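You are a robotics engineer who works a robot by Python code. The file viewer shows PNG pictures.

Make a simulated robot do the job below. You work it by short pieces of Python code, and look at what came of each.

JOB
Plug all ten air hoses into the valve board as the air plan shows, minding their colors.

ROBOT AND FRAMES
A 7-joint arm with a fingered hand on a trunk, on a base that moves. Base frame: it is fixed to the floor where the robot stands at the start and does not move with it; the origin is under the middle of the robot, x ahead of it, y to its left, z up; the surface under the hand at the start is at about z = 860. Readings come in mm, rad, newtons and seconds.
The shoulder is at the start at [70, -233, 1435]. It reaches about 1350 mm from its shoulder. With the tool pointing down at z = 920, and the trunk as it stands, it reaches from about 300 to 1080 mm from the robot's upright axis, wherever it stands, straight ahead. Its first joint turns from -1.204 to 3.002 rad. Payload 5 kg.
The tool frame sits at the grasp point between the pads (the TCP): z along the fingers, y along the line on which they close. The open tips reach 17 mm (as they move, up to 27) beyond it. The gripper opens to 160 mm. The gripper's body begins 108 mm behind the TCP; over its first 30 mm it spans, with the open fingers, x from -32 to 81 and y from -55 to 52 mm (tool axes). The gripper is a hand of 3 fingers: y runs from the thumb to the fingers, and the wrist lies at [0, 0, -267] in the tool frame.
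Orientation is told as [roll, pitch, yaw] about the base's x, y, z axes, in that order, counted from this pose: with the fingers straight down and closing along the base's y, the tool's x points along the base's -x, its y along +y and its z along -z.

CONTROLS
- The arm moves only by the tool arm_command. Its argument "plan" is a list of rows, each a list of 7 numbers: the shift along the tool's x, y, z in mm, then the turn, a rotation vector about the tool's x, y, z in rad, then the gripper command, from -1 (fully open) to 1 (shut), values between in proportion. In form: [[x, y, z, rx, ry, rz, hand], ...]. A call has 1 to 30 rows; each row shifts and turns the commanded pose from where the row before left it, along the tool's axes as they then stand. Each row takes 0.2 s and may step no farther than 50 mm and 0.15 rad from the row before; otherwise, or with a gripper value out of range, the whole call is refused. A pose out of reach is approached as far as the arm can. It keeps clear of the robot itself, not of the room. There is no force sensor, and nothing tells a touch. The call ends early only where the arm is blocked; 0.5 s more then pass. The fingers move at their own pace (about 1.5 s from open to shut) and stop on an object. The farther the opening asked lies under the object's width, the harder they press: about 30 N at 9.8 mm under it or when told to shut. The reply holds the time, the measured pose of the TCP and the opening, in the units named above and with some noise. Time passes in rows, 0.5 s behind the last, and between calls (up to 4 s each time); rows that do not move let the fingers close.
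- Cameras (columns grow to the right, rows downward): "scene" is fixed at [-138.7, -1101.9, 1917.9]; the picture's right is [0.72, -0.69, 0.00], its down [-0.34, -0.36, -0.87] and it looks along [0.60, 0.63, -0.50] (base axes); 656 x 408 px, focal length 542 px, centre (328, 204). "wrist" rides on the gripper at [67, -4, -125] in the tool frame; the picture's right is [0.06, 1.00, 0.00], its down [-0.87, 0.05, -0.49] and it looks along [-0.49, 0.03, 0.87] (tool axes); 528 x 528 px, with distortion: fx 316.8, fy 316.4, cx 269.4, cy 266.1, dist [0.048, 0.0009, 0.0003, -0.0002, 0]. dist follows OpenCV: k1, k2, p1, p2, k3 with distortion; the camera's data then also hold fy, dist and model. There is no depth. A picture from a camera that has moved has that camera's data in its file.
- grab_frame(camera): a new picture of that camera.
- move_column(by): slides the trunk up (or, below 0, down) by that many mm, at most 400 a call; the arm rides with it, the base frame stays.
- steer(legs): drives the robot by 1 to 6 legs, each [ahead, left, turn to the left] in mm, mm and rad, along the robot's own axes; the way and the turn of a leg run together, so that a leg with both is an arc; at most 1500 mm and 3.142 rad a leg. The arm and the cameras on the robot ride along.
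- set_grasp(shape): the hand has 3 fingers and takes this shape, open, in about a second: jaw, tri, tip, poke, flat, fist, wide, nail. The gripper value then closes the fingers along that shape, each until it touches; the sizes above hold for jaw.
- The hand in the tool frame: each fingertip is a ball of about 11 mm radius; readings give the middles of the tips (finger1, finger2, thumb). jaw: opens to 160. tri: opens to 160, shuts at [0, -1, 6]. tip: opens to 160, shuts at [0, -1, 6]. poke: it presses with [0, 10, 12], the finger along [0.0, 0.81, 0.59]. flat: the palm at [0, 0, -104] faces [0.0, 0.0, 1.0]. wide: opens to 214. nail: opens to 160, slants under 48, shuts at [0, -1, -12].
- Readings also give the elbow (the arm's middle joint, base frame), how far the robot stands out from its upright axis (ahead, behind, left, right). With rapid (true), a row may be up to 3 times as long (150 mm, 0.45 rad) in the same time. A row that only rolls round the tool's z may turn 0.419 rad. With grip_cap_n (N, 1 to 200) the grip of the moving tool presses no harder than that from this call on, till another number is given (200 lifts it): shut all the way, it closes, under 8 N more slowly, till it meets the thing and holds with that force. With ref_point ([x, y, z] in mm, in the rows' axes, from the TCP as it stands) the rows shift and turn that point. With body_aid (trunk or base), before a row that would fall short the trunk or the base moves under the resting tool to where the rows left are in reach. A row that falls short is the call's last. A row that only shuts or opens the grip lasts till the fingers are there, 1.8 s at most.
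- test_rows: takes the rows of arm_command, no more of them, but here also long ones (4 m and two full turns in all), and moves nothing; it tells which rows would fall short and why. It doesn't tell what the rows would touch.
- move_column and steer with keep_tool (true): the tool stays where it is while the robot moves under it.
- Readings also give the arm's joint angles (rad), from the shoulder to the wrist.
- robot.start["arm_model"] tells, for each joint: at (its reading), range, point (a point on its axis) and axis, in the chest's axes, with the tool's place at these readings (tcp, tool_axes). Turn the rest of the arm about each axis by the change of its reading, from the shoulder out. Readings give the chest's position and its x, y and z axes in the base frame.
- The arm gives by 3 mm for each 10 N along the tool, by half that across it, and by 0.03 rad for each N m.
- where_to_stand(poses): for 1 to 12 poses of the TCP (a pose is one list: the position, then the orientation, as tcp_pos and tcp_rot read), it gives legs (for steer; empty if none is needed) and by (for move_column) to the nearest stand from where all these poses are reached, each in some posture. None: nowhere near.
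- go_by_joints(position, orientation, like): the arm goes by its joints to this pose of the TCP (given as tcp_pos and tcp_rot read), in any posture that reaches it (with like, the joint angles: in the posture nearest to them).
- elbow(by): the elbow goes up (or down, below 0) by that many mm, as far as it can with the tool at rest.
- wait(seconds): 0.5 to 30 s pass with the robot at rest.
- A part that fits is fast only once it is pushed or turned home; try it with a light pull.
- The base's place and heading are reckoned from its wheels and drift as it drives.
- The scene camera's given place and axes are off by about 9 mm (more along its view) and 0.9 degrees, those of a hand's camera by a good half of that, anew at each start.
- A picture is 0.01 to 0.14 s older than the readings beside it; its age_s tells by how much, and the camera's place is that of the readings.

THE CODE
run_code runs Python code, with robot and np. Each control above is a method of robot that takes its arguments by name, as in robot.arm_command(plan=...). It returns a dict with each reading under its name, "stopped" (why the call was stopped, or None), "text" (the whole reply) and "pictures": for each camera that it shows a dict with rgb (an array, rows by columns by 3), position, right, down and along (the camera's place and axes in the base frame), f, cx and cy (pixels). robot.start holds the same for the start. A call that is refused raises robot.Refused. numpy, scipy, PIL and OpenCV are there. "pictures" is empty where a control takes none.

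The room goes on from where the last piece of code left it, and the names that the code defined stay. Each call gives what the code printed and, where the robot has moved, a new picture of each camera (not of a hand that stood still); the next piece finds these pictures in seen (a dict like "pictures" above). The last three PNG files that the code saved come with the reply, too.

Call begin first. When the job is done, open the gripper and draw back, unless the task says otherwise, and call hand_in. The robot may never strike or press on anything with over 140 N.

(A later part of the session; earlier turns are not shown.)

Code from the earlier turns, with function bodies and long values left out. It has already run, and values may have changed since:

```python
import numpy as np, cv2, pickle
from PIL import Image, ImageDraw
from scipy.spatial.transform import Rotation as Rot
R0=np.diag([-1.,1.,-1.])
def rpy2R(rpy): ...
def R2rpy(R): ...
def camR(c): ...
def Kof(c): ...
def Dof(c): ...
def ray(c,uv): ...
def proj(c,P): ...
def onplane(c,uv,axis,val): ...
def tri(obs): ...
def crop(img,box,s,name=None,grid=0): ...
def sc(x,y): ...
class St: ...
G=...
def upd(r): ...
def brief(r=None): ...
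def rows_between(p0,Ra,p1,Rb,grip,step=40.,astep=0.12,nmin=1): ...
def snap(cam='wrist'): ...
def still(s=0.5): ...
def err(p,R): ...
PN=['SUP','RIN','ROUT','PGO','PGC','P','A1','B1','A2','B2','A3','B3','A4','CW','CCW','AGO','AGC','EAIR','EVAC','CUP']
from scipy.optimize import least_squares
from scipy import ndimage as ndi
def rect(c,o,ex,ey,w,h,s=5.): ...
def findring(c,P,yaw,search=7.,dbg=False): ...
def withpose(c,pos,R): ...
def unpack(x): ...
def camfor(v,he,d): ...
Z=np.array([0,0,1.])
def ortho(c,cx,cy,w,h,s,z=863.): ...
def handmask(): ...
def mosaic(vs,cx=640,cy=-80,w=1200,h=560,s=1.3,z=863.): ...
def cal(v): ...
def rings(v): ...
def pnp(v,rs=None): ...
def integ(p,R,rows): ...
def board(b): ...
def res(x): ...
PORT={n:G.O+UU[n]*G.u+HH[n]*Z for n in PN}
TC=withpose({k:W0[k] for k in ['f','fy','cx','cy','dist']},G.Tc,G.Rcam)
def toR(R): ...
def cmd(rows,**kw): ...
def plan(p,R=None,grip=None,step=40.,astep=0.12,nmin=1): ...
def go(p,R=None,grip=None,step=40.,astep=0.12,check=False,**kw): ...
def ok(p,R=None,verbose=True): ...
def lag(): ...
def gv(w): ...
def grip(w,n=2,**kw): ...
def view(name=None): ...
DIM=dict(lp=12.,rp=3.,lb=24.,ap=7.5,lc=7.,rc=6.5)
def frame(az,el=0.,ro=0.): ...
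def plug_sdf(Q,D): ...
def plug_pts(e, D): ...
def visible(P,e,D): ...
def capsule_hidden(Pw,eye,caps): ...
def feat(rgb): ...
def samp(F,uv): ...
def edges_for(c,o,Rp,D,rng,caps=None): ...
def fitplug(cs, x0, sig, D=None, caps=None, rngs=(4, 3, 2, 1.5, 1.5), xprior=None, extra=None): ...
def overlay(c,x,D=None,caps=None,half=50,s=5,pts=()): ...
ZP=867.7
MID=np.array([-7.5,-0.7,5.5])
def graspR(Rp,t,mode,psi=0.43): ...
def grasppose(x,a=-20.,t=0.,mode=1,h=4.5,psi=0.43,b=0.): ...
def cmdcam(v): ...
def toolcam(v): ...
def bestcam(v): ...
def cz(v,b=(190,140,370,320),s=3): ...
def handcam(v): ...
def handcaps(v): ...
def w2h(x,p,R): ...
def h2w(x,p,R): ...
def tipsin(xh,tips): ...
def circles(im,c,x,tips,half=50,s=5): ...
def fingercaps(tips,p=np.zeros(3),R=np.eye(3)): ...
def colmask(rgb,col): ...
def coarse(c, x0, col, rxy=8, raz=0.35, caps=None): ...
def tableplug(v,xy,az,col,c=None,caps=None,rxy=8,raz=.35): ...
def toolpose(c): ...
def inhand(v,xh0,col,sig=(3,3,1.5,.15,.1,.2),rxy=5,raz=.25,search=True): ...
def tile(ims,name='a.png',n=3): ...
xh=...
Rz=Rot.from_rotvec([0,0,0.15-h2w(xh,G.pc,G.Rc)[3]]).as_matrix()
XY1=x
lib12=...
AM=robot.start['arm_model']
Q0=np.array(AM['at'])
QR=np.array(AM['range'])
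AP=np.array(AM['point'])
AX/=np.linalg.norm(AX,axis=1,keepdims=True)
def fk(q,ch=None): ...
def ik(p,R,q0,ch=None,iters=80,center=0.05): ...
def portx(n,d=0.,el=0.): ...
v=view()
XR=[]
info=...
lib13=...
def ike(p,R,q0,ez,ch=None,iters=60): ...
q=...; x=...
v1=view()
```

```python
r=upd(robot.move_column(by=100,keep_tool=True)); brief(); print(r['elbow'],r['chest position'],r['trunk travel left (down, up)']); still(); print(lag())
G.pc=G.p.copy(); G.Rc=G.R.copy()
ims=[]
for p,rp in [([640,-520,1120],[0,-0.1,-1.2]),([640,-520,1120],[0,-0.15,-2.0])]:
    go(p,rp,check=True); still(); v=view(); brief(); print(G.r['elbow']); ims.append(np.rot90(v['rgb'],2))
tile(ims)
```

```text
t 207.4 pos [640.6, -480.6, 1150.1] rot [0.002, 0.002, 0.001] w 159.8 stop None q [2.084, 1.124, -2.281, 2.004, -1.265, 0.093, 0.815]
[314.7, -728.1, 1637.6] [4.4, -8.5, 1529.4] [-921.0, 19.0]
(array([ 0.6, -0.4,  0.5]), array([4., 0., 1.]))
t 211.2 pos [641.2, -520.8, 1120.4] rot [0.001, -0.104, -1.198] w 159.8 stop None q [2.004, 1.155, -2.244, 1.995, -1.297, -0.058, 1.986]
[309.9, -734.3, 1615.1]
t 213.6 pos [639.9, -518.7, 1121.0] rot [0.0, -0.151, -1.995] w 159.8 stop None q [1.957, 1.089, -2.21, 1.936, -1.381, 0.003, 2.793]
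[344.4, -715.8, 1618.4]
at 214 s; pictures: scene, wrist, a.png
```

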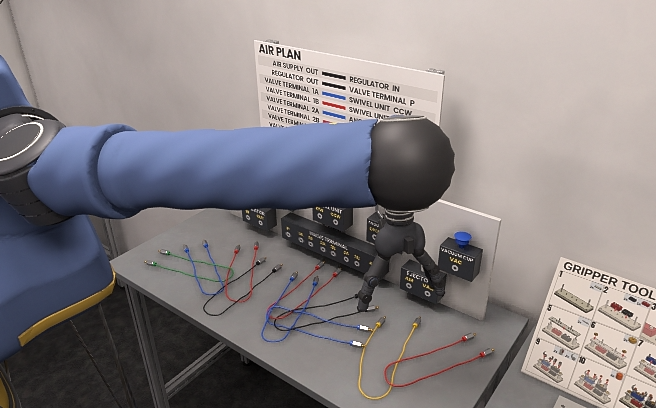

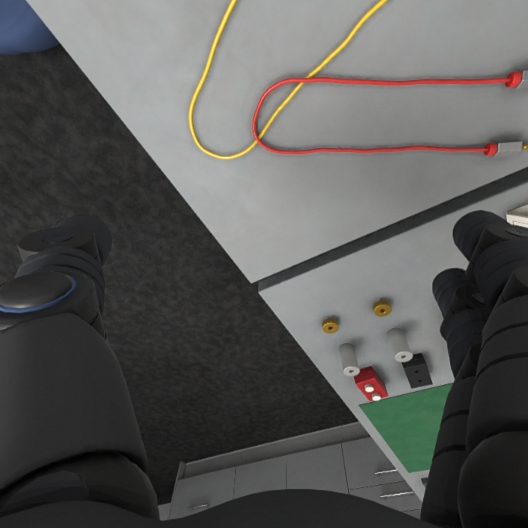

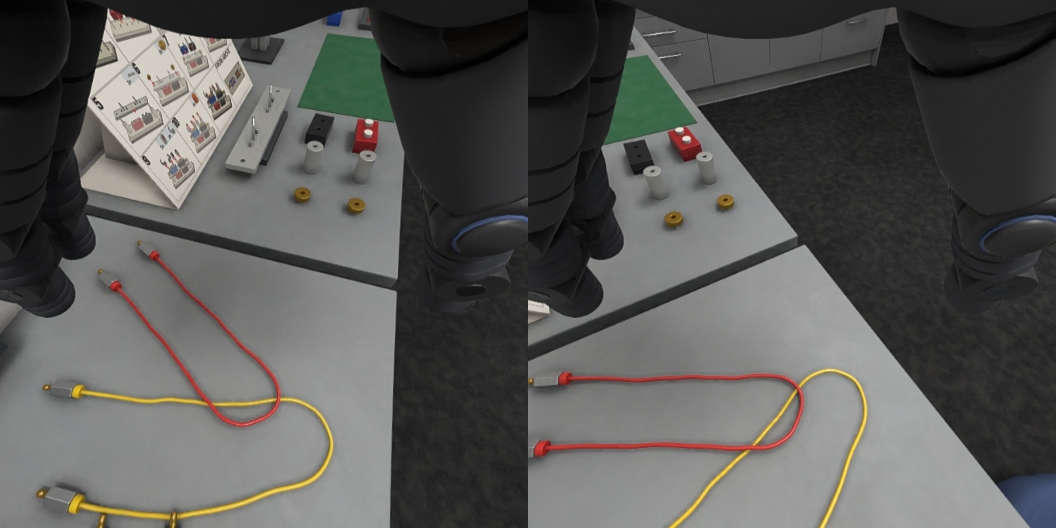

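```python
lib14 = r'''
def byjoints(p,R,q):
    r=upd(robot.go_by_joints(position=[float(a) for a in p],orientation=[float(a) for a in R2rpy(R)],like=[float(a) for a in q]))
    if r['stopped']: print('STOPPED',r['text']); G.pc=G.p.copy(); G.Rc=G.R.copy(); raise RuntimeError('stopped')
    G.pc=np.array(p,float); G.Rc=R.copy(); return r
def margin():
    q=np.array(G.r['joint angles']); m=np.minimum(q-QR[:,0],QR[:,1]-q); return 'q%s m=%.2f(j%d) elbow %s'%(q.round(2),m.min(),m.argmin()+1,np.round(G.r['elbow']))
'''
open('lib14.py','w').write(lib14); exec(lib14)
grip(40)
p,R=grasppose(XR[0],a=-21,t=1.05,mode=2,h=3.5)
p1=np.array([760,-530,1080.])
q,e,m,pts=ike(p1,R,[0.8,.6,-1,1.9,.3,-1.2,2.],1250); print(q,e,m,pts[3])
q0=np.array(G.r['joint angles'])
for f in np.linspace(0,1,6):
    pp,_,pts,_=fk(q0+(q-q0)*f); print(pp.round(),pts[3].round(),pts[5].round())
byjoints(p1,R,q); still(); print(lag(),margin())
```

```text
[-0.043  1.073 -0.303  2.086 -0.026 -0.981  2.389] 5.806647883520673e-05 0.4274749474979078 [  92.807 -724.848 1250.   ]
[ 634. -517. 1124.] [ 343. -722. 1617.] [ 650. -479. 1388.]
[ 708. -371. 1058.] [ 363. -717. 1516.] [ 654. -398. 1318.]
[ 760. -271. 1045.] [ 342. -716. 1415.] [ 641. -350. 1270.]
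[ 800. -266. 1061.] [ 284. -717. 1328.] [ 619. -346. 1240.]
[ 810. -363. 1075.] [ 197. -720. 1270.] [ 588. -386. 1221.]
[ 760. -530. 1080.] [  93. -725. 1250.] [ 539. -461. 1213.]
(array([ 0.8,  0.1, -0.2]), array([2., 2., 4.])) q[-0.05  1.07 -0.3   2.1  -0.02 -0.99  2.38] m=0.42(j4) elbow [  91. -723. 1252.]
at 226 s; pictures: scene, wrist
```

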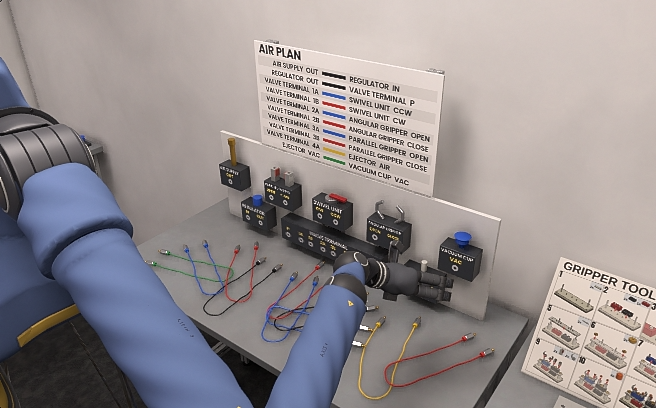

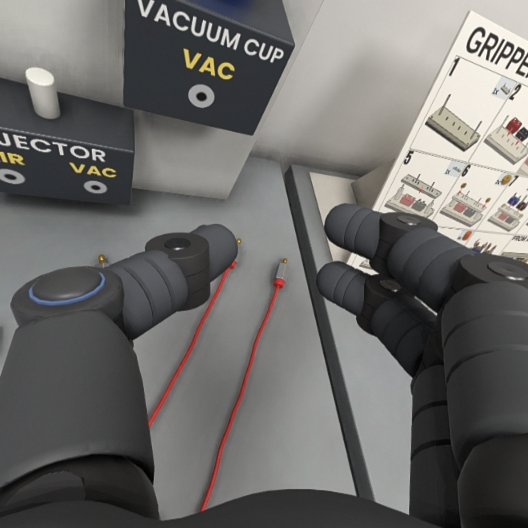

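```python
lib15 = r'''
def handcam(v): return withpose(v,G.Hm@G.Tc,G.Hm@G.Rcam)
def handcaps(v): return fingercaps(v['tips'],np.zeros(3),G.Hm)
def w2h(x,p,R):
    M=G.Hm@R.T; e=Rot.from_matrix(M@frame(*x[3:])).as_euler('xyz')
    return np.r_[M@(x[:3]-p),e[2],-e[1],e[0]]
def h2w(x,p,R):
    M=R@G.Hm.T; e=Rot.from_matrix(M@frame(*x[3:])).as_euler('xyz')
    return np.r_[p+M@x[:3],e[2],-e[1],e[0]]
def tipsin(xh,tips): return (np.array(tips)@G.Hm.T-xh[:3])@frame(xh[3],xh[4],0)
def overlay(c,x,D=None,caps=None,half=60,s=4,tips=(),pts=()):
    D=D or DIM; Rp=frame(*x[3:]); q,n,wt,uv,m=edges_for(c,x[:3],Rp,D,1.5,caps)
    m0=proj(c,x[:3]-10*Rp[:,0]); b=(int(m0[0])-half,int(m0[1])-half,int(m0[0])+half,int(m0[1])+half)
    im=Image.fromarray((255*(c['rgb']/255.)**.7).astype(np.uint8)).crop(b).resize((2*half*s,2*half*s),Image.BICUBIC); d=ImageDraw.Draw(im)
    for p in (uv[m]-b[:2]+.5)*s: d.ellipse([p[0]-1,p[1]-1,p[0]+1,p[1]+1],fill=(0,255,255))
    for t in tips:
        v=t-c['position']; v/=np.linalg.norm(v); b1=np.cross(v,[1,0,0.]); b1/=np.linalg.norm(b1); b2=np.cross(v,b1)
        for a in np.linspace(0,6.28,24):
            p=(proj(c,t+11*(b1*np.cos(a)+b2*np.sin(a)))-b[:2]+.5)*s; d.point([p[0],p[1]],fill=(255,0,255))
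    for P in pts:
        p=(proj(c,P)-b[:2]+.5)*s; d.ellipse([p[0]-1.5,p[1]-1.5,p[0]+1.5,p[1]+1.5],fill=(255,255,0))
    return np.array(im)
def inhand(v,xh0,col,sig=(3,3,1.5,.15,.1,.2),rxy=5,raz=.25,search=True):
    hc=handcam(v)
    x0=coarse(hc,np.array(xh0,float),col,rxy,raz)[0] if search else np.array(xh0,float)
    x,info=fitplug([hc],x0,sig,caps=handcaps(v),rngs=(3,2.5,2,1.5,1.5))
    return x,info,overlay(hc,x,caps=handcaps(v),tips=v['tips']@G.Hm.T)
'''
open('lib15.py','w').write(lib15); exec(lib15)
G.t=1.05; G.Hm=graspR(np.eye(3),G.t,2)
A=frame(XR[0][3])[:,0]
go(p+[0,0,90]-60*A,R,check=True); go(p+[0,0,28]-12*A,R,step=20,check=True); still(); v=view(); print(lag(),margin())
c=bestcam(v); x,info,c=tableplug(v,XR[0][:2],XR[0][3],'red',caps=fingercaps(v['tips'],*toolpose(c))); print(x,info); ims=[overlay(c,x)]
grip(24); p,R=grasppose(x,a=-20,t=G.t,mode=2,h=3.5)
for dz in (10,6,4,2,0,-2):
    go(p+[0,0,dz],R,step=8); still(0.6); v=view(); c=cal(v)
    xx,info=fitplug([c],x,[3,3,3,.1,.001,.01],caps=fingercaps(v['tips'],*toolpose(c)),rngs=(3,2,1.5))
    print(dz,lag(),G.r['width'],G.r['fingertips'],proj(c,xx[:3]).round(1))
    if lag()[0][2]>2.2: break
ims.append(overlay(c,xx)); tile(ims); XT=x
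```

```text
(array([ 0.1, -0.4, -1.4]), array([1., 2., 2.])) q[ 0.12  0.85 -0.47  1.65  0.14 -0.71  2.15] m=0.85(j7) elbow [ 153. -644. 1156.]
[ 891.502 -577.329  867.7     -0.298    0.       0.497] {'score': 81.1, 'n': 93, 'med': 0.17, 'sd': array([0.138, 0.109, 0.01 , 0.005, 0.001, 0.056]), 'col': 1.87}
10 (array([-0.3, -1. , -0.4]), array([ 1.,  2., -4.])) 23.2 [[15.1, 21.7, 7.6], [-15.1, 23.0, 6.7], [-0.2, -24.7, 5.4]] [274.6 245.3]
6 (array([ 0.4, -0.9, -0.4]), array([ 1.,  2., -4.])) 23.2 [[15.1, 21.7, 7.6], [-15.1, 23.0, 6.7], [-0.2, -24.7, 5.4]] [277.1 241.9]
4 (array([-1. ,  0.9, -0.9]), array([ 3., -1., -5.])) 23.3 [[15.1, 21.7, 7.6], [-15.1, 23.0, 6.7], [-0.2, -24.7, 5.4]] [279.2 240.2]
2 (array([-0.9,  0.6,  0.8]), array([ 5., -4., -3.])) 24.0 [[15.1, 21.7, 7.6], [-15.1, 23.0, 6.7], [-0.3, -23.6, 3.9]] [278.9 240.3]
0 (array([-0.4, -0.3,  3.9]), array([ 7., -4., -1.])) 22.6 [[15.1, 21.7, 7.6], [-15.1, 23.0, 6.7], [-1.0, -22.6, 5.1]] [280.  240.2]
at 237 s; pictures: scene, wrist, a.png
```

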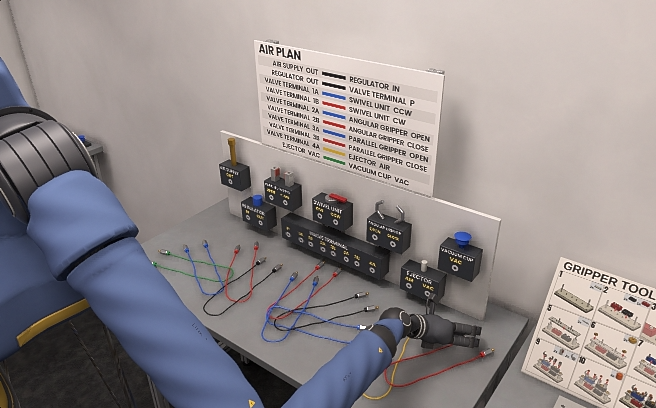

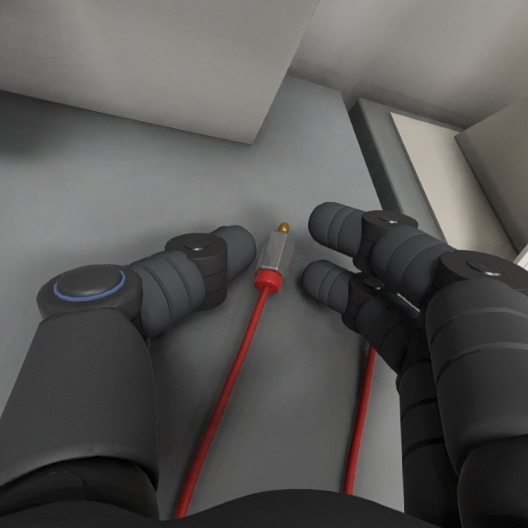

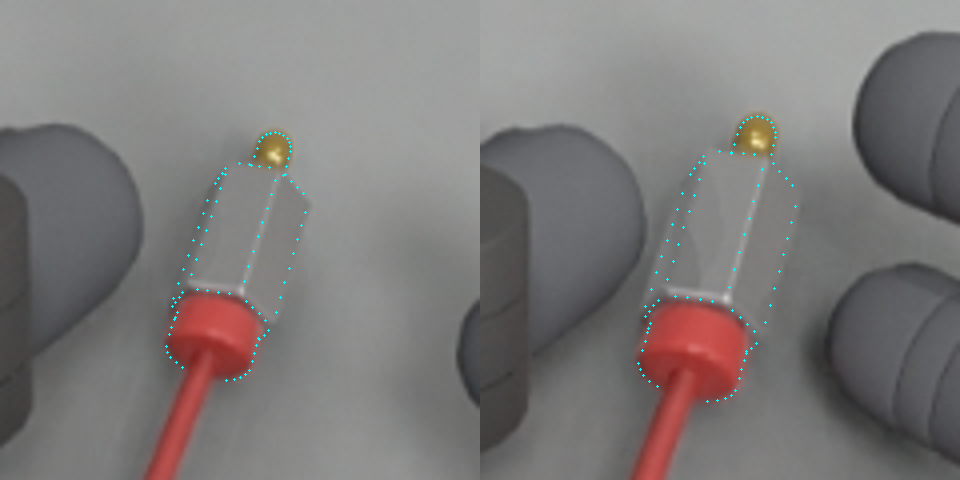

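```python
for nm,uv,xp in [('thumb knuckle',(90,283),17),('thumb distal',(196,249),13),('f1 distal',(386,218),27),('f1 knuckle',(482,267),29)]: print(nm,onplane(TC,np.array(uv,float),0,xp).round(1))
lib16 = r'''
def grasppose(x,a=-20.,t=0.,mode=1,h=4.5,psi=0.43,b=0.,roll=0.):
    Rp=frame(x[3]); R=graspR(frame(x[3],0,roll),t,mode,psi)
    return x[:3]+Rp@np.array([a,b,h])-R@MID,R
'''
open('lib16.py','w').write(lib16); exec(lib16)
go(G.pc+[0,0,8]); x=XT
p,R=grasppose(x,a=-19,t=0.95,mode=2,h=3.5,roll=0.12)
go(p+[0,0,8],R)
for dz in (5,3,1.5,0,-1.5):
    go(p+[0,0,dz],R,step=8); still(0.6); v=view(); c=cal(v)
    xx,info=fitplug([c],x,[3,3,3,.1,.001,.01],caps=fingercaps(v['tips'],*toolpose(c)),rngs=(3,2,1.5))
    print(dz,lag(),G.r['width'],G.r['fingertips'],proj(c,xx[:3]).round(1))
    if lag()[0][2]>1.8: break
print(tipsin(w2h(x,G.p,G.R),v['tips']))
```

```text
thumb knuckle [ 17.  -55.1 -56.2]
thumb distal [ 13.  -33.1 -23.5]
f1 distal [ 27.   38.7 -14.9]
f1 knuckle [ 29.   51.2 -55.3]
5 (array([-0.8, -0.4, -0.1]), array([ 0.,  1., -2.])) 22.7 [[15.1, 21.7, 7.6], [-15.1, 23.0, 6.7], [0.1, -23.8, 4.7]] [280.9 240.1]
3 (array([-1.3, -0.2, -1.2]), array([ 0.,  1., -2.])) 22.7 [[15.1, 21.7, 7.6], [-15.1, 23.0, 6.7], [0.1, -23.8, 4.7]] [282.8 237.6]
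1.5 (array([-1.1, -0.4,  0.1]), array([-2.,  1., -0.])) 22.7 [[15.1, 21.7, 7.6], [-15.1, 23.0, 6.7], [0.1, -23.8, 4.7]] [282.5 237.6]
0 (array([-0.7, -1.1,  1.1]), array([-3.,  0., -2.])) 24.1 [[15.1, 21.7, 7.6], [-14.8, 21.8, 5.4], [0.1, -23.8, 4.7]] [281.9 237.3]
-1.5 (array([-0.9, -0.5,  2.7]), array([-3., -2.,  1.])) 21.7 [[15.1, 21.7, 7.6], [-15.4, 23.4, 6.9], [0.1, -23.8, 4.7]] [282.8 237.4]
[[ -0.676 -11.123  27.881]
 [-16.883 -25.399   6.268]
 [-21.972  23.96    2.994]]
at 245 s; pictures: scene, wrist
```

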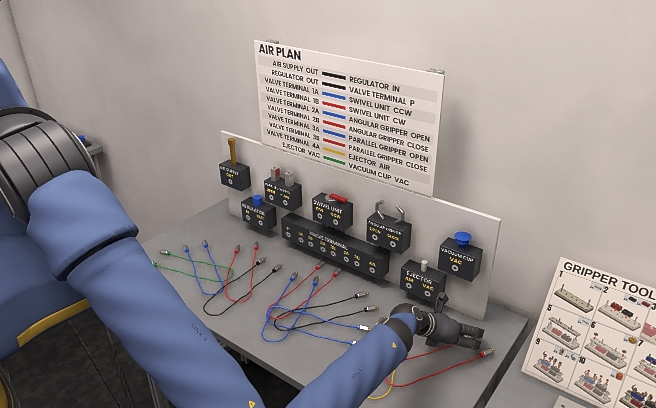

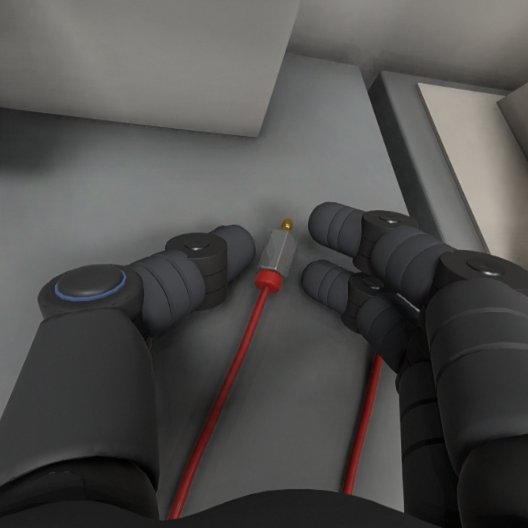

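```python
go(G.pc+[0,0,8]); p,R=grasppose(x,a=-20,t=1.05,mode=2,h=4.6,roll=0.07,b=.8)
go(p+[0,0,6],R); grip(18); go(p+[0,0,2],R); go(p,R); still(); v=view(); print(lag(),G.r['width'],G.r['fingertips'])
xh=w2h(x,G.p,G.R); xh,info,im=inhand(v,xh,'red',sig=(3,3,.3,.15,.01,.2)); ims=[im]; print(xh,tipsin(xh,v['tips']))
grip(0,5,grip_cap_n=12)
for dz in (0,3,3,8,20):
    if dz: go(G.pc+[0,0,dz])
    v=view(); xh,info,im=inhand(v,xh,'red'); ims.append(im); print(dz,lag()[0],G.r['width'],G.r['fingertips'],xh,info['score'])
tile(ims); print(tipsin(xh,v['tips']))
```

```text
(array([-0.3, -0. ,  0.2]), array([ 2., -0.,  3.])) 16.7 [[14.2, 20.1, 6.4], [-15.4, 19.2, 7.2], [0.2, -20.5, 5.0]]
[ 21.46   -3.883 -13.75   -0.      0.003   0.502] [[ -5.241  -8.468  29.044]
 [-18.183 -19.99    5.015]
 [-21.274  22.599   4.062]]
0 [ 0.2 -0.3  2.3] 1.3 [[15.5, 5.2, 3.4], [-15.8, 14.9, 7.4], [-0.2, -8.6, 2.8]] [ 21.117  -2.783 -13.681   0.139   0.084   0.473] 19.4
3 [ 0.6 -0.7  1. ] 0.8 [[15.5, 5.2, 3.4], [-15.4, 12.0, 5.2], [-0.2, -8.6, 2.8]] [ 19.958   1.568 -13.953   0.248   0.148   0.545] 16.2
3 [-0.1 -0.8 -0.1] 0.0 [[15.5, 5.2, 3.4], [-14.6, 7.6, 5.6], [0.2, -7.5, 2.3]] [ 14.886   7.968 -14.077   0.572   0.172   0.549] 13.6
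8 [-0.5 -0.8 -1.8] 0.0 [[15.1, 4.9, 5.2], [-15.5, 6.6, 4.8], [0.2, -7.5, 2.3]] [ 16.8     8.132 -14.08    0.361   0.172   0.549] 4.0
20 [-0.6 -1.   0. ] 0.0 [[15.1, 4.9, 5.2], [-15.5, 6.6, 4.8], [0.3, -6.4, 3.0]] [ 17.277   4.737 -14.014   0.176   0.161   0.55 ] 3.0
[[ -1.249  -1.991  25.638]
 [-20.906 -13.653   5.217]
 [-13.534   3.961  12.783]]
at 253 s; pictures: scene, wrist, a.png
```

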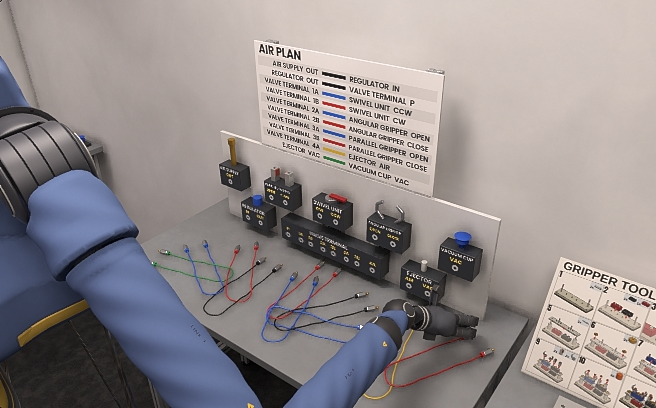

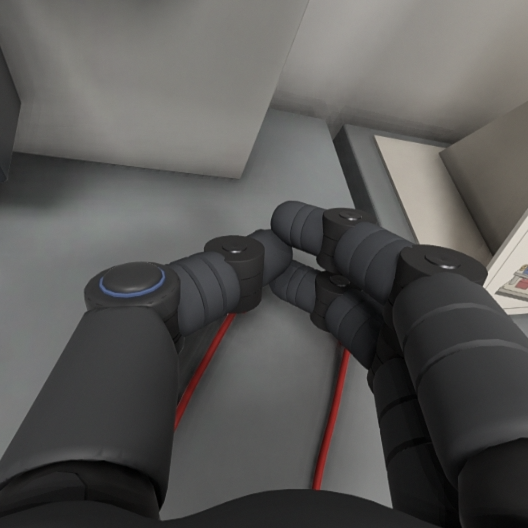

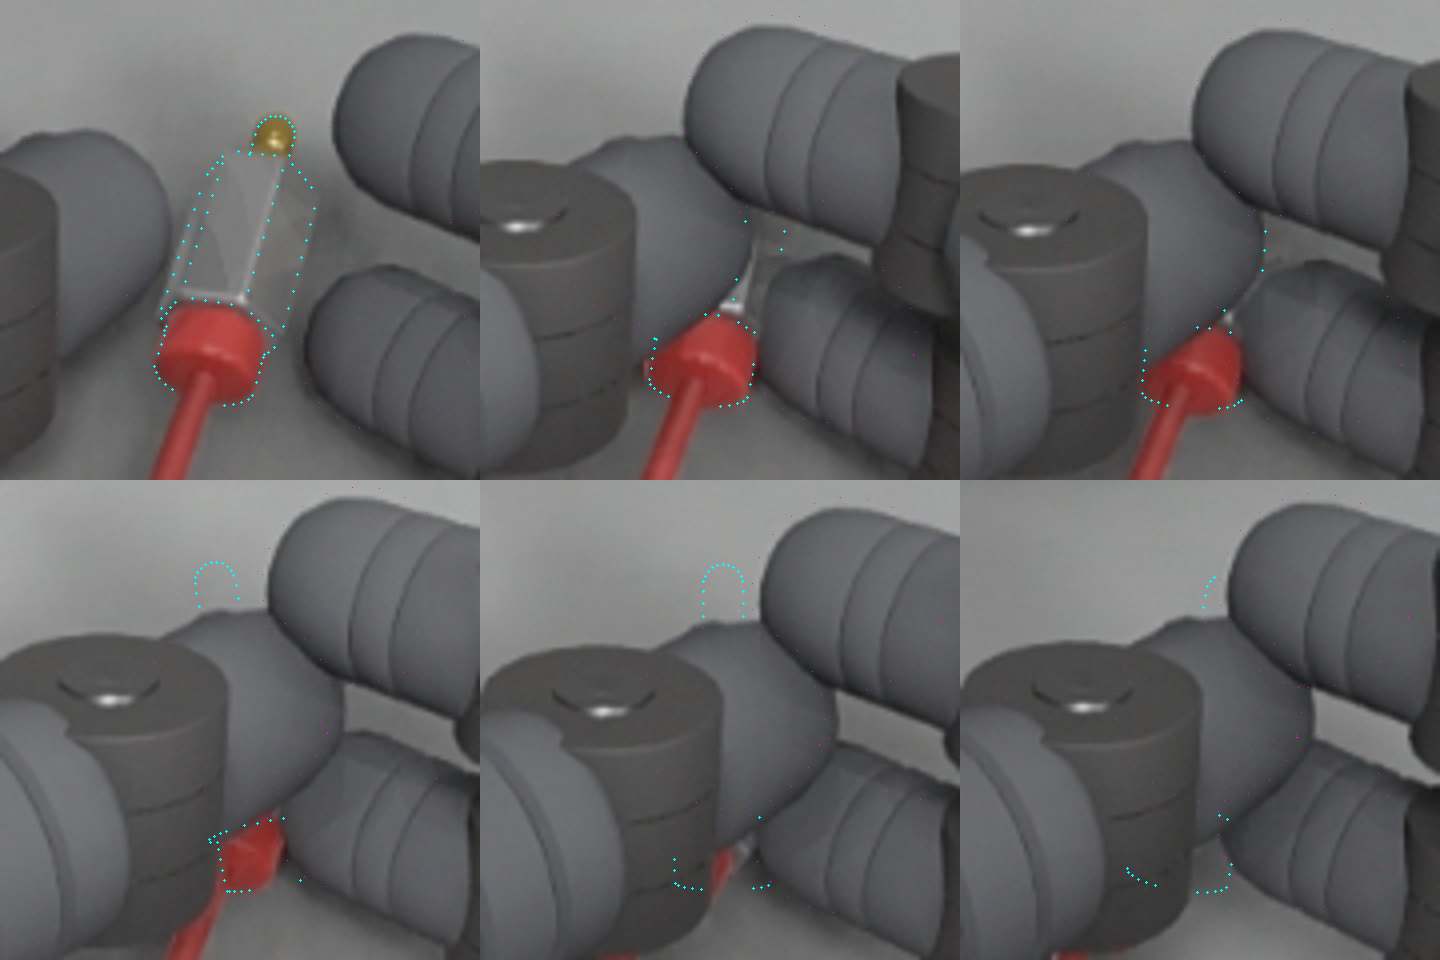

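```python
grip(30,grip_cap_n=200); go(G.pc+[-40,10,60],step=20); go([660,-480,1130],check=True); print(margin())
for dz in (0,-100,-200):
    ch=np.array(G.r['chest position'])+[0,0,dz]; s='trunk %d: '%dz
    for n in ('SUP','RIN','P','A2','A4','EVAC','CUP'):
        for ro in (-.3,.3):
            p,R=grasppose(portx(n),a=-20,t=0.19,mode=1,psi=.07,roll=ro)
            r=ik(p,R,[1.9,.3,-2.1,2,-1,-.2,1.5],ch,iters=50); s+=' %s%+.1f:%.2f'%(n,ro,r[2] if r[1]<1 else -1)
    print(s)
q1=np.array([2.084,1.124,-2.281,2.004,-1.265,0.093,0.815]); q0=np.array(G.r['joint angles'])
for f in np.linspace(0,1,7):
    pp,_,pts,_=fk(q0+(q1-q0)*f); print(pp.round(),pts[3].round(),pts[5].round())
```

```text
q[-0.3   1.2  -0.18  2.36  0.08 -1.08  2.48] m=0.16(j4) elbow [  43. -754. 1318.]
trunk 0:  SUP-0.3:-1.00 SUP+0.3:0.39 RIN-0.3:0.06 RIN+0.3:0.49 P-0.3:0.19 P+0.3:0.52 A2-0.3:0.22 A2+0.3:0.53 A4-0.3:0.24 A4+0.3:0.54 EVAC-0.3:0.31 EVAC+0.3:0.52 CUP-0.3:0.25 CUP+0.3:0.40
trunk -100:  SUP-0.3:-1.00 SUP+0.3:0.39 RIN-0.3:0.06 RIN+0.3:0.45 P-0.3:0.20 P+0.3:0.47 A2-0.3:0.21 A2+0.3:0.47 A4-0.3:0.21 A4+0.3:0.46 EVAC-0.3:0.24 EVAC+0.3:0.43 CUP-0.3:0.19 CUP+0.3:0.32
trunk -200:  SUP-0.3:-1.00 SUP+0.3:0.39 RIN-0.3:0.06 RIN+0.3:0.43 P-0.3:0.21 P+0.3:0.44 A2-0.3:0.21 A2+0.3:0.43 A4-0.3:0.19 A4+0.3:0.40 EVAC-0.3:0.19 EVAC+0.3:0.36 CUP-0.3:0.14 CUP+0.3:0.25
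[ 654. -478. 1134.] [  40. -758. 1316.] [ 430. -418. 1266.]
[ 705. -358. 1119.] [ 120. -750. 1304.] [ 476. -376. 1255.]
[ 723. -262. 1105.] [ 203. -743. 1324.] [ 519. -343. 1257.]
[ 715. -221. 1087.] [ 273. -738. 1377.] [ 558. -333. 1272.]
[ 697. -251. 1077.] [ 319. -734. 1454.] [ 593. -351. 1301.]
[ 674. -346. 1094.] [ 333. -732. 1545.] [ 621. -400. 1350.]
[ 632. -475. 1155.] [ 311. -731. 1638.] [ 631. -476. 1422.]
at 257 s; pictures: scene, wrist
```

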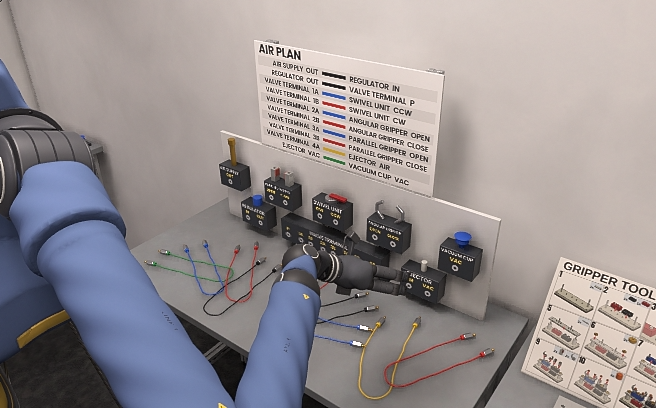

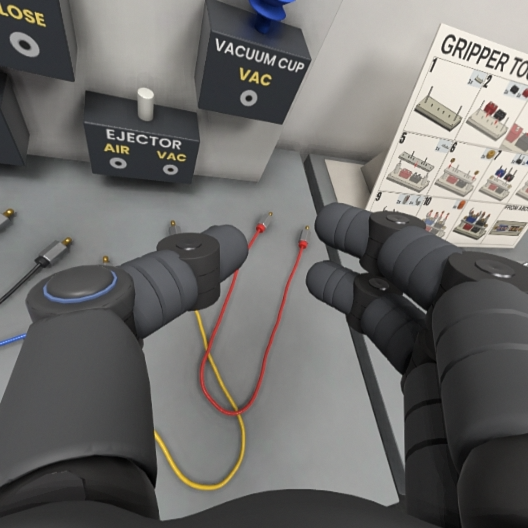

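```python
byjoints(np.array([640,-480,1150.]),rpy2R([0,0,0]),q1); still(); print(lag(),margin())
upd(robot.set_grasp(shape='nail')); G.grip=-1; G.Hm=R0.copy()
for p,rp in [([740,-380,1000],[0.2,-0.3,0.15]),([740,-250,980],[0.2,-0.25,0.15]),([720,-100,980],[0.2,-0.25,0.15]),([690,100,980],[0.2,-0.25,0.15]),([670,250,980],[0.2,-0.25,0.15]),([700,-300,980],[0,-0.1,0.15])]:
    go(p,rp,check=True); still(); v=view(); c,k,x=pnp(v); pt,Rt=toolpose(c)
    print(k,np.round(x,1),'true-cmd',(pt-G.pc).round(1),(Rot.from_matrix(Rt@G.Rc.T).as_rotvec()*1e3).round(0),lag(),margin())
```

```text
(array([ 0.6, -0.3, -0.9]), array([ 2., -0., -4.])) q[ 2.01  1.14 -2.19  2.   -1.3   0.07  0.81] m=0.17(j5) elbow [ 316. -733. 1626.]
6 [-0.3 -1.2 -0.3 -1.   0.1 -0.2] true-cmd [0.9 0.6 0.8] [-1.  2.  1.] (array([ 1.2, -0. ,  0.1]), array([-0.,  2., -0.])) q[ 1.71  1.07 -2.19  1.88 -0.72 -0.09  0.56] m=0.37(j3) elbow [ 366. -711. 1548.]
5 [-1.2  0.3 -0.1 -0.3  0.4  0.5] true-cmd [0.9 1.9 0.1] [ 1. -2.  1.] (array([0.4, 1.6, 1.5]), array([-1., -3., -2.])) q[ 1.6   0.88 -2.08  1.9  -0.78 -0.18  0.76] m=0.49(j3) elbow [ 454. -646. 1522.]
8 [ 0.5  0.   0.6  1.4  1.4 -0.5] true-cmd [1.4 3.2 0.6] [ 0. -3. -0.] (array([1.9, 2.6, 0.4]), array([-1., -3., -2.])) q[ 1.56  0.65 -2.03  1.93 -0.83 -0.3   1.  ] m=0.53(j3) elbow [ 537. -546. 1513.]
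5 [ 0.1 -1.5  0.8 -1.4  0.   0.5] true-cmd [ 0.5  0.7 -1. ] [ 2. -4.  0.] (array([ 0.1,  0.6, -1.1]), array([-1., -3., -2.])) q[ 1.51  0.32 -1.96  1.86 -0.92 -0.37  1.27] m=0.54(j5) elbow [ 612. -376. 1487.]
3 [ 0.7 -0.7 -0.4  0.   0.3 -0.8] true-cmd [ 0.6  0.4 -0.1] [ 1.  1. -1.] (array([ 0.7,  0.2, -0.7]), array([ 1., -1.,  0.])) q[ 1.48  0.06 -1.92  1.7  -0.99 -0.36  1.4 ] m=0.46(j2) elbow [ 628. -230. 1474.]
4 [ 0.  -0.6 -0.2 -0.7  0.1 -0.2] true-cmd [ 1.2 -0.1  2.3] [-0. -1. -1.] (array([1.5, 0.9, 1.1]), array([ 1.,  1., -1.])) q[ 1.6   0.83 -2.1   1.9  -1.02 -0.22  0.87] m=0.45(j5) elbow [ 472. -627. 1546.]
at 284 s; pictures: scene, wrist
```

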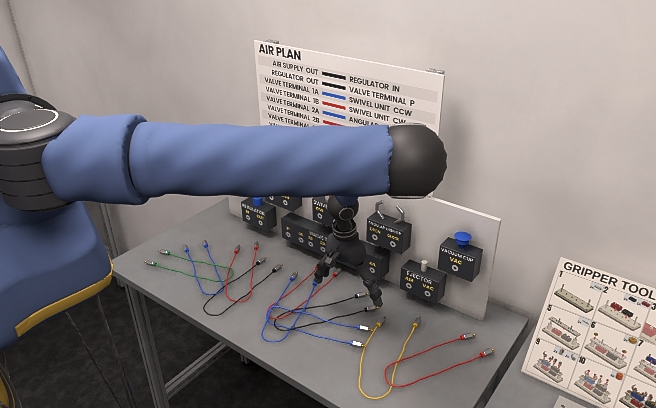

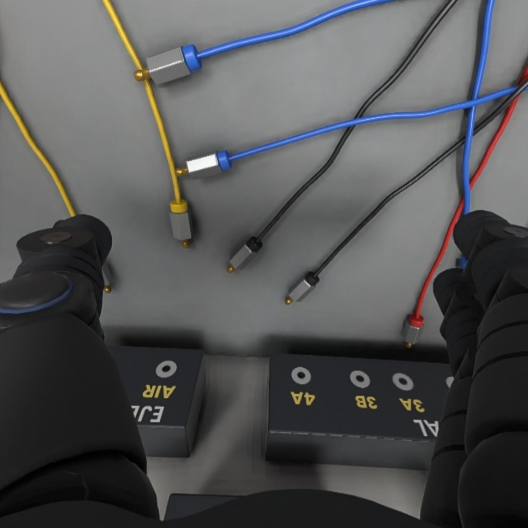

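```python
lib17 = r'''
def pickpose(x,xs=27.,psi=0.2,z=859.):
    R=rpy2R([0,0,x[3]+psi]); M=R@R0
    ys=-0.4-(xs-7.5)*np.tan(psi)
    p=x[:3]-M@np.array([xs,ys,0]); p[2]=z
    return p,R
def seeplug(v,x,col,rxy=6,raz=.25):
    c=cal(v); return tableplug(v,x[:2],x[3],col,c,caps=fingercaps(v['tips'],*toolpose(c)),rxy=rxy,raz=raz)
def hover(xy,az,col,xs=27.,psi=0.2,dz=45,back=10,w=44,rxy=12):
    x=np.array([xy[0],xy[1],ZP,az,0,.54]); p,R=pickpose(x,xs,psi); A=frame(az)[:,0]
    go(p+[0,0,dz]-back*A,R,grip=gv(w),check=True,grip_cap_n=200); still(); v=view()
    x,info,c=seeplug(v,x,col,rxy,.35); print('hover',x[[0,1,3]],info['score'],info['col'],margin())
    G.x=x; G.col=col; G.ims=[overlay(c,x)]; return x,info
def descend(xs=27.,psi=0.2,w=26):
    x=G.x; p,R=pickpose(x,xs,psi)
    go(p+[0,0,28],R,grip=gv(w),step=20); grip(w); go(p+[0,0,9],R,step=8); still(); 
    off=np.zeros(3)
    for it in range(3):
        v=view(); x,info,c=seeplug(v,x,G.col,3,.1); pt,Rt=toolpose(c)
        p,R=pickpose(x,xs,psi); e=p-pt; e[2]=0
        print(' low',e.round(1),'z',pt[2].round(1),G.p[2],info['score'])
        if np.linalg.norm(e)<1.0 or it==2: break
        go(G.pc+e,R); still()
    G.x=x; zt=(pt[2]+G.p[2])/2
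    go(G.pc+[0,0,858.3-zt],step=4); still(); v=view()
    xh,info,im=inhand(v,w2h(x,G.p,G.R),G.col,sig=(3,3,.5,.15,.01,.1),rxy=3,raz=.1); G.ims.append(im); G.xh=xh
    print(' down',G.p[2],G.pc[2].round(1),xh,info['score'])
def close(cap=8,lift=(4,4,10)):
    grip(0,4,grip_cap_n=cap); print(' shut',G.r['width'],G.r['fingertips'])
    rows=[]
    for dz in lift: rows+=[[0,0,-dz,0,0,0,1.],[0,0,0,0,0,0,1.]]
    cmd(rows); still(); v=view()
    x0=G.xh.copy(); x0[2]=6.8; xh,info,im=inhand(v,x0,G.col,sig=(3,3,1.,.15,.08,.2)); G.ims.append(im); G.xh=xh
    print(' held',G.r['width'],G.r['fingertips'],xh,info['score']); print(tipsin(xh,v['tips']).round(1).tolist())
'''
open('lib17.py','w').write(lib17); exec(lib17)
hover((836,-436),0.30,'yellow'); descend(); close(); tile(G.ims)
```

```text
hover [ 839.232 -437.332    0.301] 78.3 1.91 q[ 1.56  0.78 -2.2   1.44 -0.94  0.06  0.18] m=0.37(j3) elbow [ 486. -611. 1516.]
 low [-0.2 -0.5  0. ] z 867.1 869.0 78.7
 down 858.9 858.3 [27.481 -4.967  8.784 -0.202  0.006  0.513] 79.9
 shut 9.1 [[14.8, 9.3, -11.3], [-14.5, 15.8, -12.4], [0.6, -19.7, -14.0]]
 held 0.0 [[15.4, 4.1, -11.7], [-15.2, 13.2, -12.5], [0.6, -15.0, -13.2]] [26.552 -1.684  6.451 -0.049 -0.061  0.419] 49.8
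[[-42.4, 3.7, 2.7], [-12.4, 14.3, 5.3], [-26.8, -14.6, 5.1]]
at 296 s; pictures: scene, wrist, a.png
```

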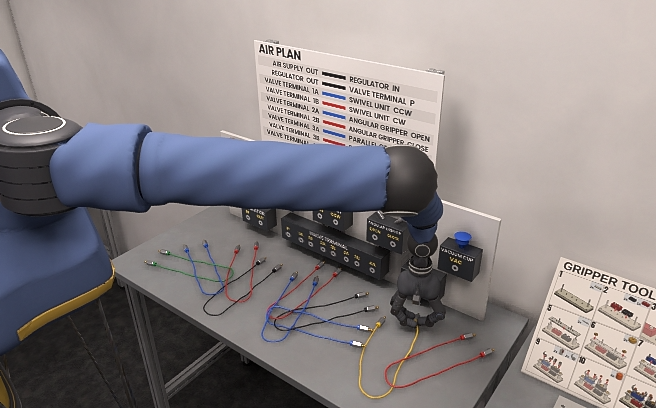

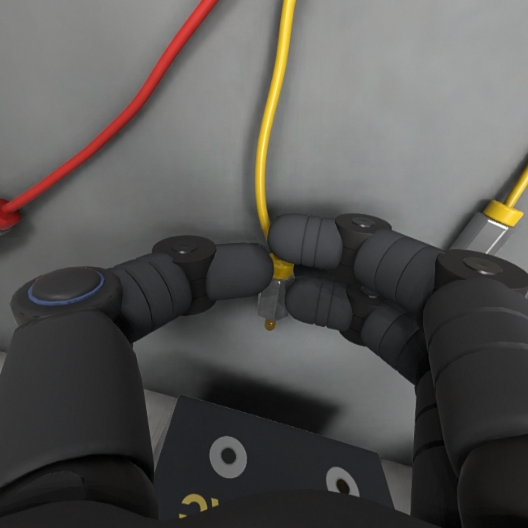

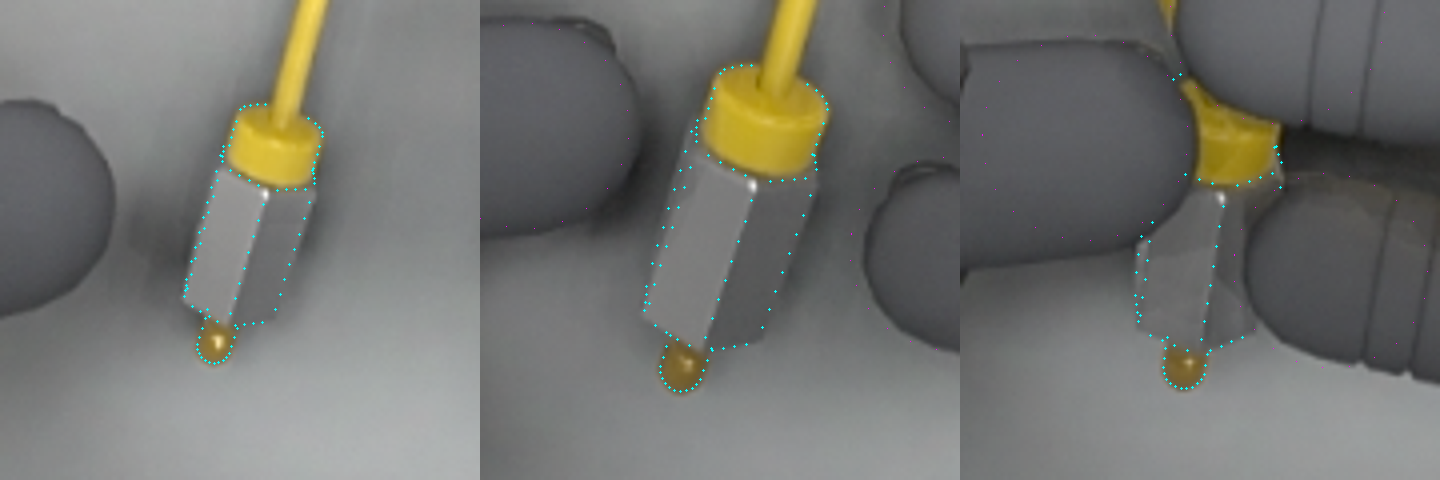

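```python
lib18 = r'''
def occmask(v,xh):
    hc=handcam(v); m=np.zeros((528,528),np.uint8); t=np.linspace(0,6.283,16,endpoint=False)
    def hull(P): cv2.fillConvexPoly(m,cv2.convexHull(np.round(proj(hc,P)).astype(np.int32)),1)
    if xh is not None:
        Rp=frame(*xh[3:]); cyl=lambda r,a: np.c_[a+0*t,r*np.cos(t),r*np.sin(t)]
        hull(xh[:3]+np.vstack([cyl(3.3,0),cyl(3.3,11),cyl(1.5,13)])@Rp.T); hull(xh[:3]+np.vstack([cyl(8.6,.5),cyl(8.6,-32)])@Rp.T)
    sp=np.array([[np.cos(a)*np.cos(b),np.sin(a)*np.cos(b),np.sin(b)] for a in t for b in np.linspace(-1.4,1.4,7)])
    for a,b,r in handcaps(v): hull(np.vstack([a+sp*(r+2.5),b+sp*(r+2.5)]))
    return m
def ringfit(c,P,m):
    if (P-c['position'])@c['along']<30: return None
    uv=proj(c,P)
    if not(8<uv[0]<520 and 8<uv[1]<520): return None
    s=3.; W=30; g=rect(c,P,-G.u,-Z,W,W,s).astype(np.float32); sat=(g.max(2)-g.min(2))/(g.max(2)+10); g=g.mean(2)
    c2=dict(c); c2['rgb']=(1-m).astype(np.float32); ok_=(rect(c2,P,-G.u,-Z,W,W,s)>.9)&(ndi.maximum_filter(sat,5)<.3)
    xs=(np.arange(int(W*s))+.5)/s-W/2; X,Y=np.meshgrid(xs,xs); ok_&=np.hypot(X,Y)<13.5
    if (ok_&(np.abs(np.hypot(X,Y)-9.3)<2)).sum()<.45*(np.abs(np.hypot(X,Y)-9.3)<2).sum(): return None
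    X=X[ok_];Y=Y[ok_];I=g[ok_]
    def f(y,bl):
        r=np.hypot(X-y[0],Y-y[1]); T=1/(1+np.exp(np.clip((r-9.35)/bl,-30,30)))/(1+np.exp(np.clip((3.7-r)/bl,-30,30)))
        return (y[2]+y[3]*T-I)*(r>4.5)
    y=np.array([0,0,np.percentile(I,20),np.percentile(I,85)-np.percentile(I,20)])
    for bl in (1.,.3): sol=least_squares(f,y,args=(bl,),loss='soft_l1',f_scale=8,max_nfev=15); y=sol.x
    q=np.sqrt(np.mean(sol.fun**2))/max(y[3],1)
    if q>0.17 or y[3]<25 or np.hypot(y[0],y[1])>4.5: return None
    return proj(c,P-y[0]*G.u-y[1]*Z)
G.done=getattr(G,'done',{})
def locate(v,xh):
    c=cal(v); m=occmask(v,xh); rs={}
    for n in PN:
        if n in G.done: continue
        f=ringfit(c,PORT[n],m)
        if f is not None: rs[n]=f
    # prior: the mean of the two readings
    pt,Rt=toolpose(c); v2=dict(v); v2['position']=v['position']+(v['p']-pt)/2
    c,k,x=pnp(v2,rs); return c,list(rs)
def tipc(xh): return xh[:3]+frame(*xh[3:])[:,0]*(DIM['lp']-DIM['rp'])
def insR(xh,lean,roll): return frame(G.yaw,0,roll)@frame(0,lean,0)@frame(-xh[3])@G.Hm
def inspose(n,xh,gap,lean,roll,up=0.):
    R=insR(xh,lean,roll); return PORT[n]-(gap+DIM['rp'])*G.n+up*Z-R@G.Hm.T@tipc(xh),R
def Bv(d): return np.array([d@G.n,d@G.u,d[2]])
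def Wv(b): return b[0]*G.n+b[1]*G.u+b[2]*Z
def state(n,refit=True,sig=(1.5,1.5,.5,.1,.08,.1),tag=''):
    v=view(); hc=handcam(v); xh=G.xh; info={'score':0}
    if refit:
        xh,info=fitplug([hc],G.xh,sig,caps=handcaps(v),rngs=(3,2.5,2,1.5,1.5))
    c,rs=locate(v,xh); pt,Rt=toolpose(c); xw=h2w(xh,pt,Rt)
    e=Bv(tipc(xw)-PORT[n])+[DIM['rp'],0,0]; sh=Bv(xw[:3]-PORT[n])
    t=np.linspace(0,6.283,20,endpoint=False); pts=[PORT[n]+r*(np.cos(a)*G.u+np.sin(a)*Z) for a in t for r in (9.35,)]+[PORT[n]]
    G.ims.append(np.ascontiguousarray(np.rot90(overlay(c,xw,caps=fingercaps(v['tips'],pt,Rt),pts=pts),2)))
    print(tag,'tip',e.round(1),'sh',sh.round(1),'az/el %.2f %.2f'%(xw[3]-G.yaw,xw[4]),'xh',xh.round(2),info['score'],rs,'lag',Bv(pt-G.pc).round(1),'w',G.r['width'])
    G.last=dict(v=v,c=c,xh=xh,e=e,sh=sh,pt=pt,Rt=Rt,xw=xw,score=info['score'],rs=rs)
    return e,xh
'''
open('lib18.py','w').write(lib18); exec(lib18)
G.ims=[]; n='EAIR'; lean,roll=0.12,0.2
go(G.pc+[-25,0,45],step=15)
p,R=inspose(n,G.xh,45,lean,roll); go(p,R,step=20,astep=.08,check=True); still(); e,xh=state(n); G.xh=xh
p,R=inspose(n,G.xh,14,lean,roll); go(p,R,step=10); still(); e,xh=state(n); G.xh=xh
go(G.pc+Wv([-5,0,0]-e*[1,1,1]+[0,0,0])); still(); e,xh=state(n); print(margin())
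tile(G.ims)
```

```text
tip [-46.2  -1.   -1.2] sh [-58.4  -0.9  -1.7] az/el -0.02 0.05 xh [26.32 -1.61  6.43 -0.05 -0.06  0.43] 41.7 ['EAIR'] lag [-1. -1. -1.] w 0.0
 tip [-14.5  -0.5  -0.8] sh [-26.7  -0.6  -1.2] az/el 0.00 0.04 xh [26.47 -1.87  6.47 -0.04 -0.08  0.38] 45.3 ['EAIR'] lag [-0.6 -0.3 -0.6] w 0.0
 tip [-4.6 -0.1 -0.6] sh [-16.8  -0.1  -0.9] az/el 0.00 0.03 xh [26.28 -1.87  6.45 -0.04 -0.09  0.36] 43.5 ['EAIR'] lag [-0.  -0.4 -1.1] w 0.0
q[ 1.46  0.82 -1.99  1.43 -0.87  0.11  0.44] m=0.58(j3) elbow [ 474. -618. 1473.]
at 302 s; pictures: scene, wrist, a.png
```

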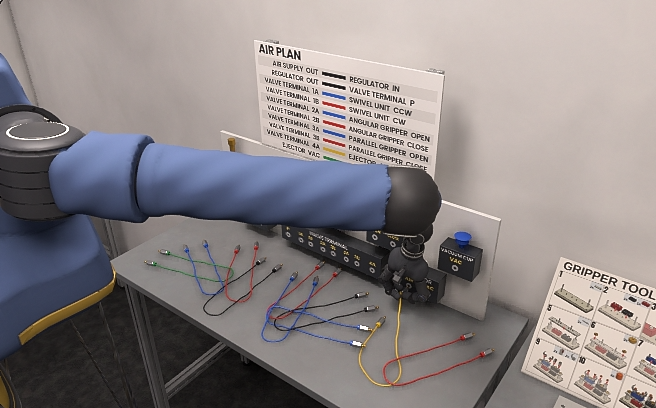

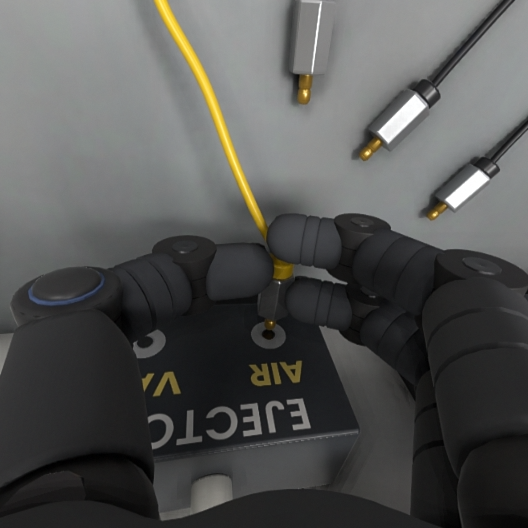

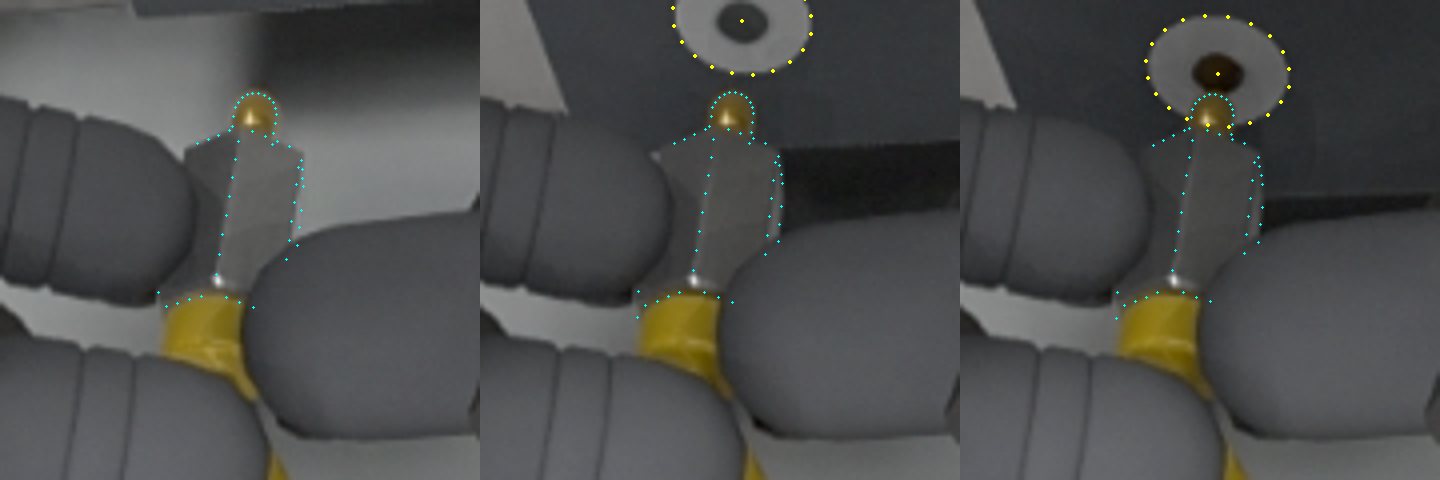

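```python
G.ims=[]; G.xh=xh
go(G.pc+Wv([4.6,0,0.6])); still(); e,xh=state(n)
for k in range(2):
    go(G.pc+Wv([3,0,0])); still(); e,xh=state(n)
tile(G.ims)
```

```text
tip [ 0.2 -0.6  2.1] sh [-11.9  -0.5   1.1] az/el -0.02 0.11 xh [27.53 -1.95  6.56 -0.05 -0.01  0.34] 48.5 ['EAIR'] lag [-1.  -0.8 -0. ] w 0.0
 tip [ 1.3 -0.5  1. ] sh [-10.9  -0.5   0.4] az/el -0.01 0.06 xh [26.24 -1.9   6.51 -0.05 -0.06  0.35] 41.3 ['EAIR'] lag [-1.7 -0.8 -0.5] w 0.0
 tip [ 2.  -0.3  0.1] sh [-10.2  -0.2  -0. ] az/el -0.01 0.02 xh [24.78 -2.07  6.35 -0.06 -0.1   0.34] 36.0 ['EAIR'] lag [-2.6 -0.3 -0.5] w 0.0
at 305 s; pictures: scene, wrist, a.png
```

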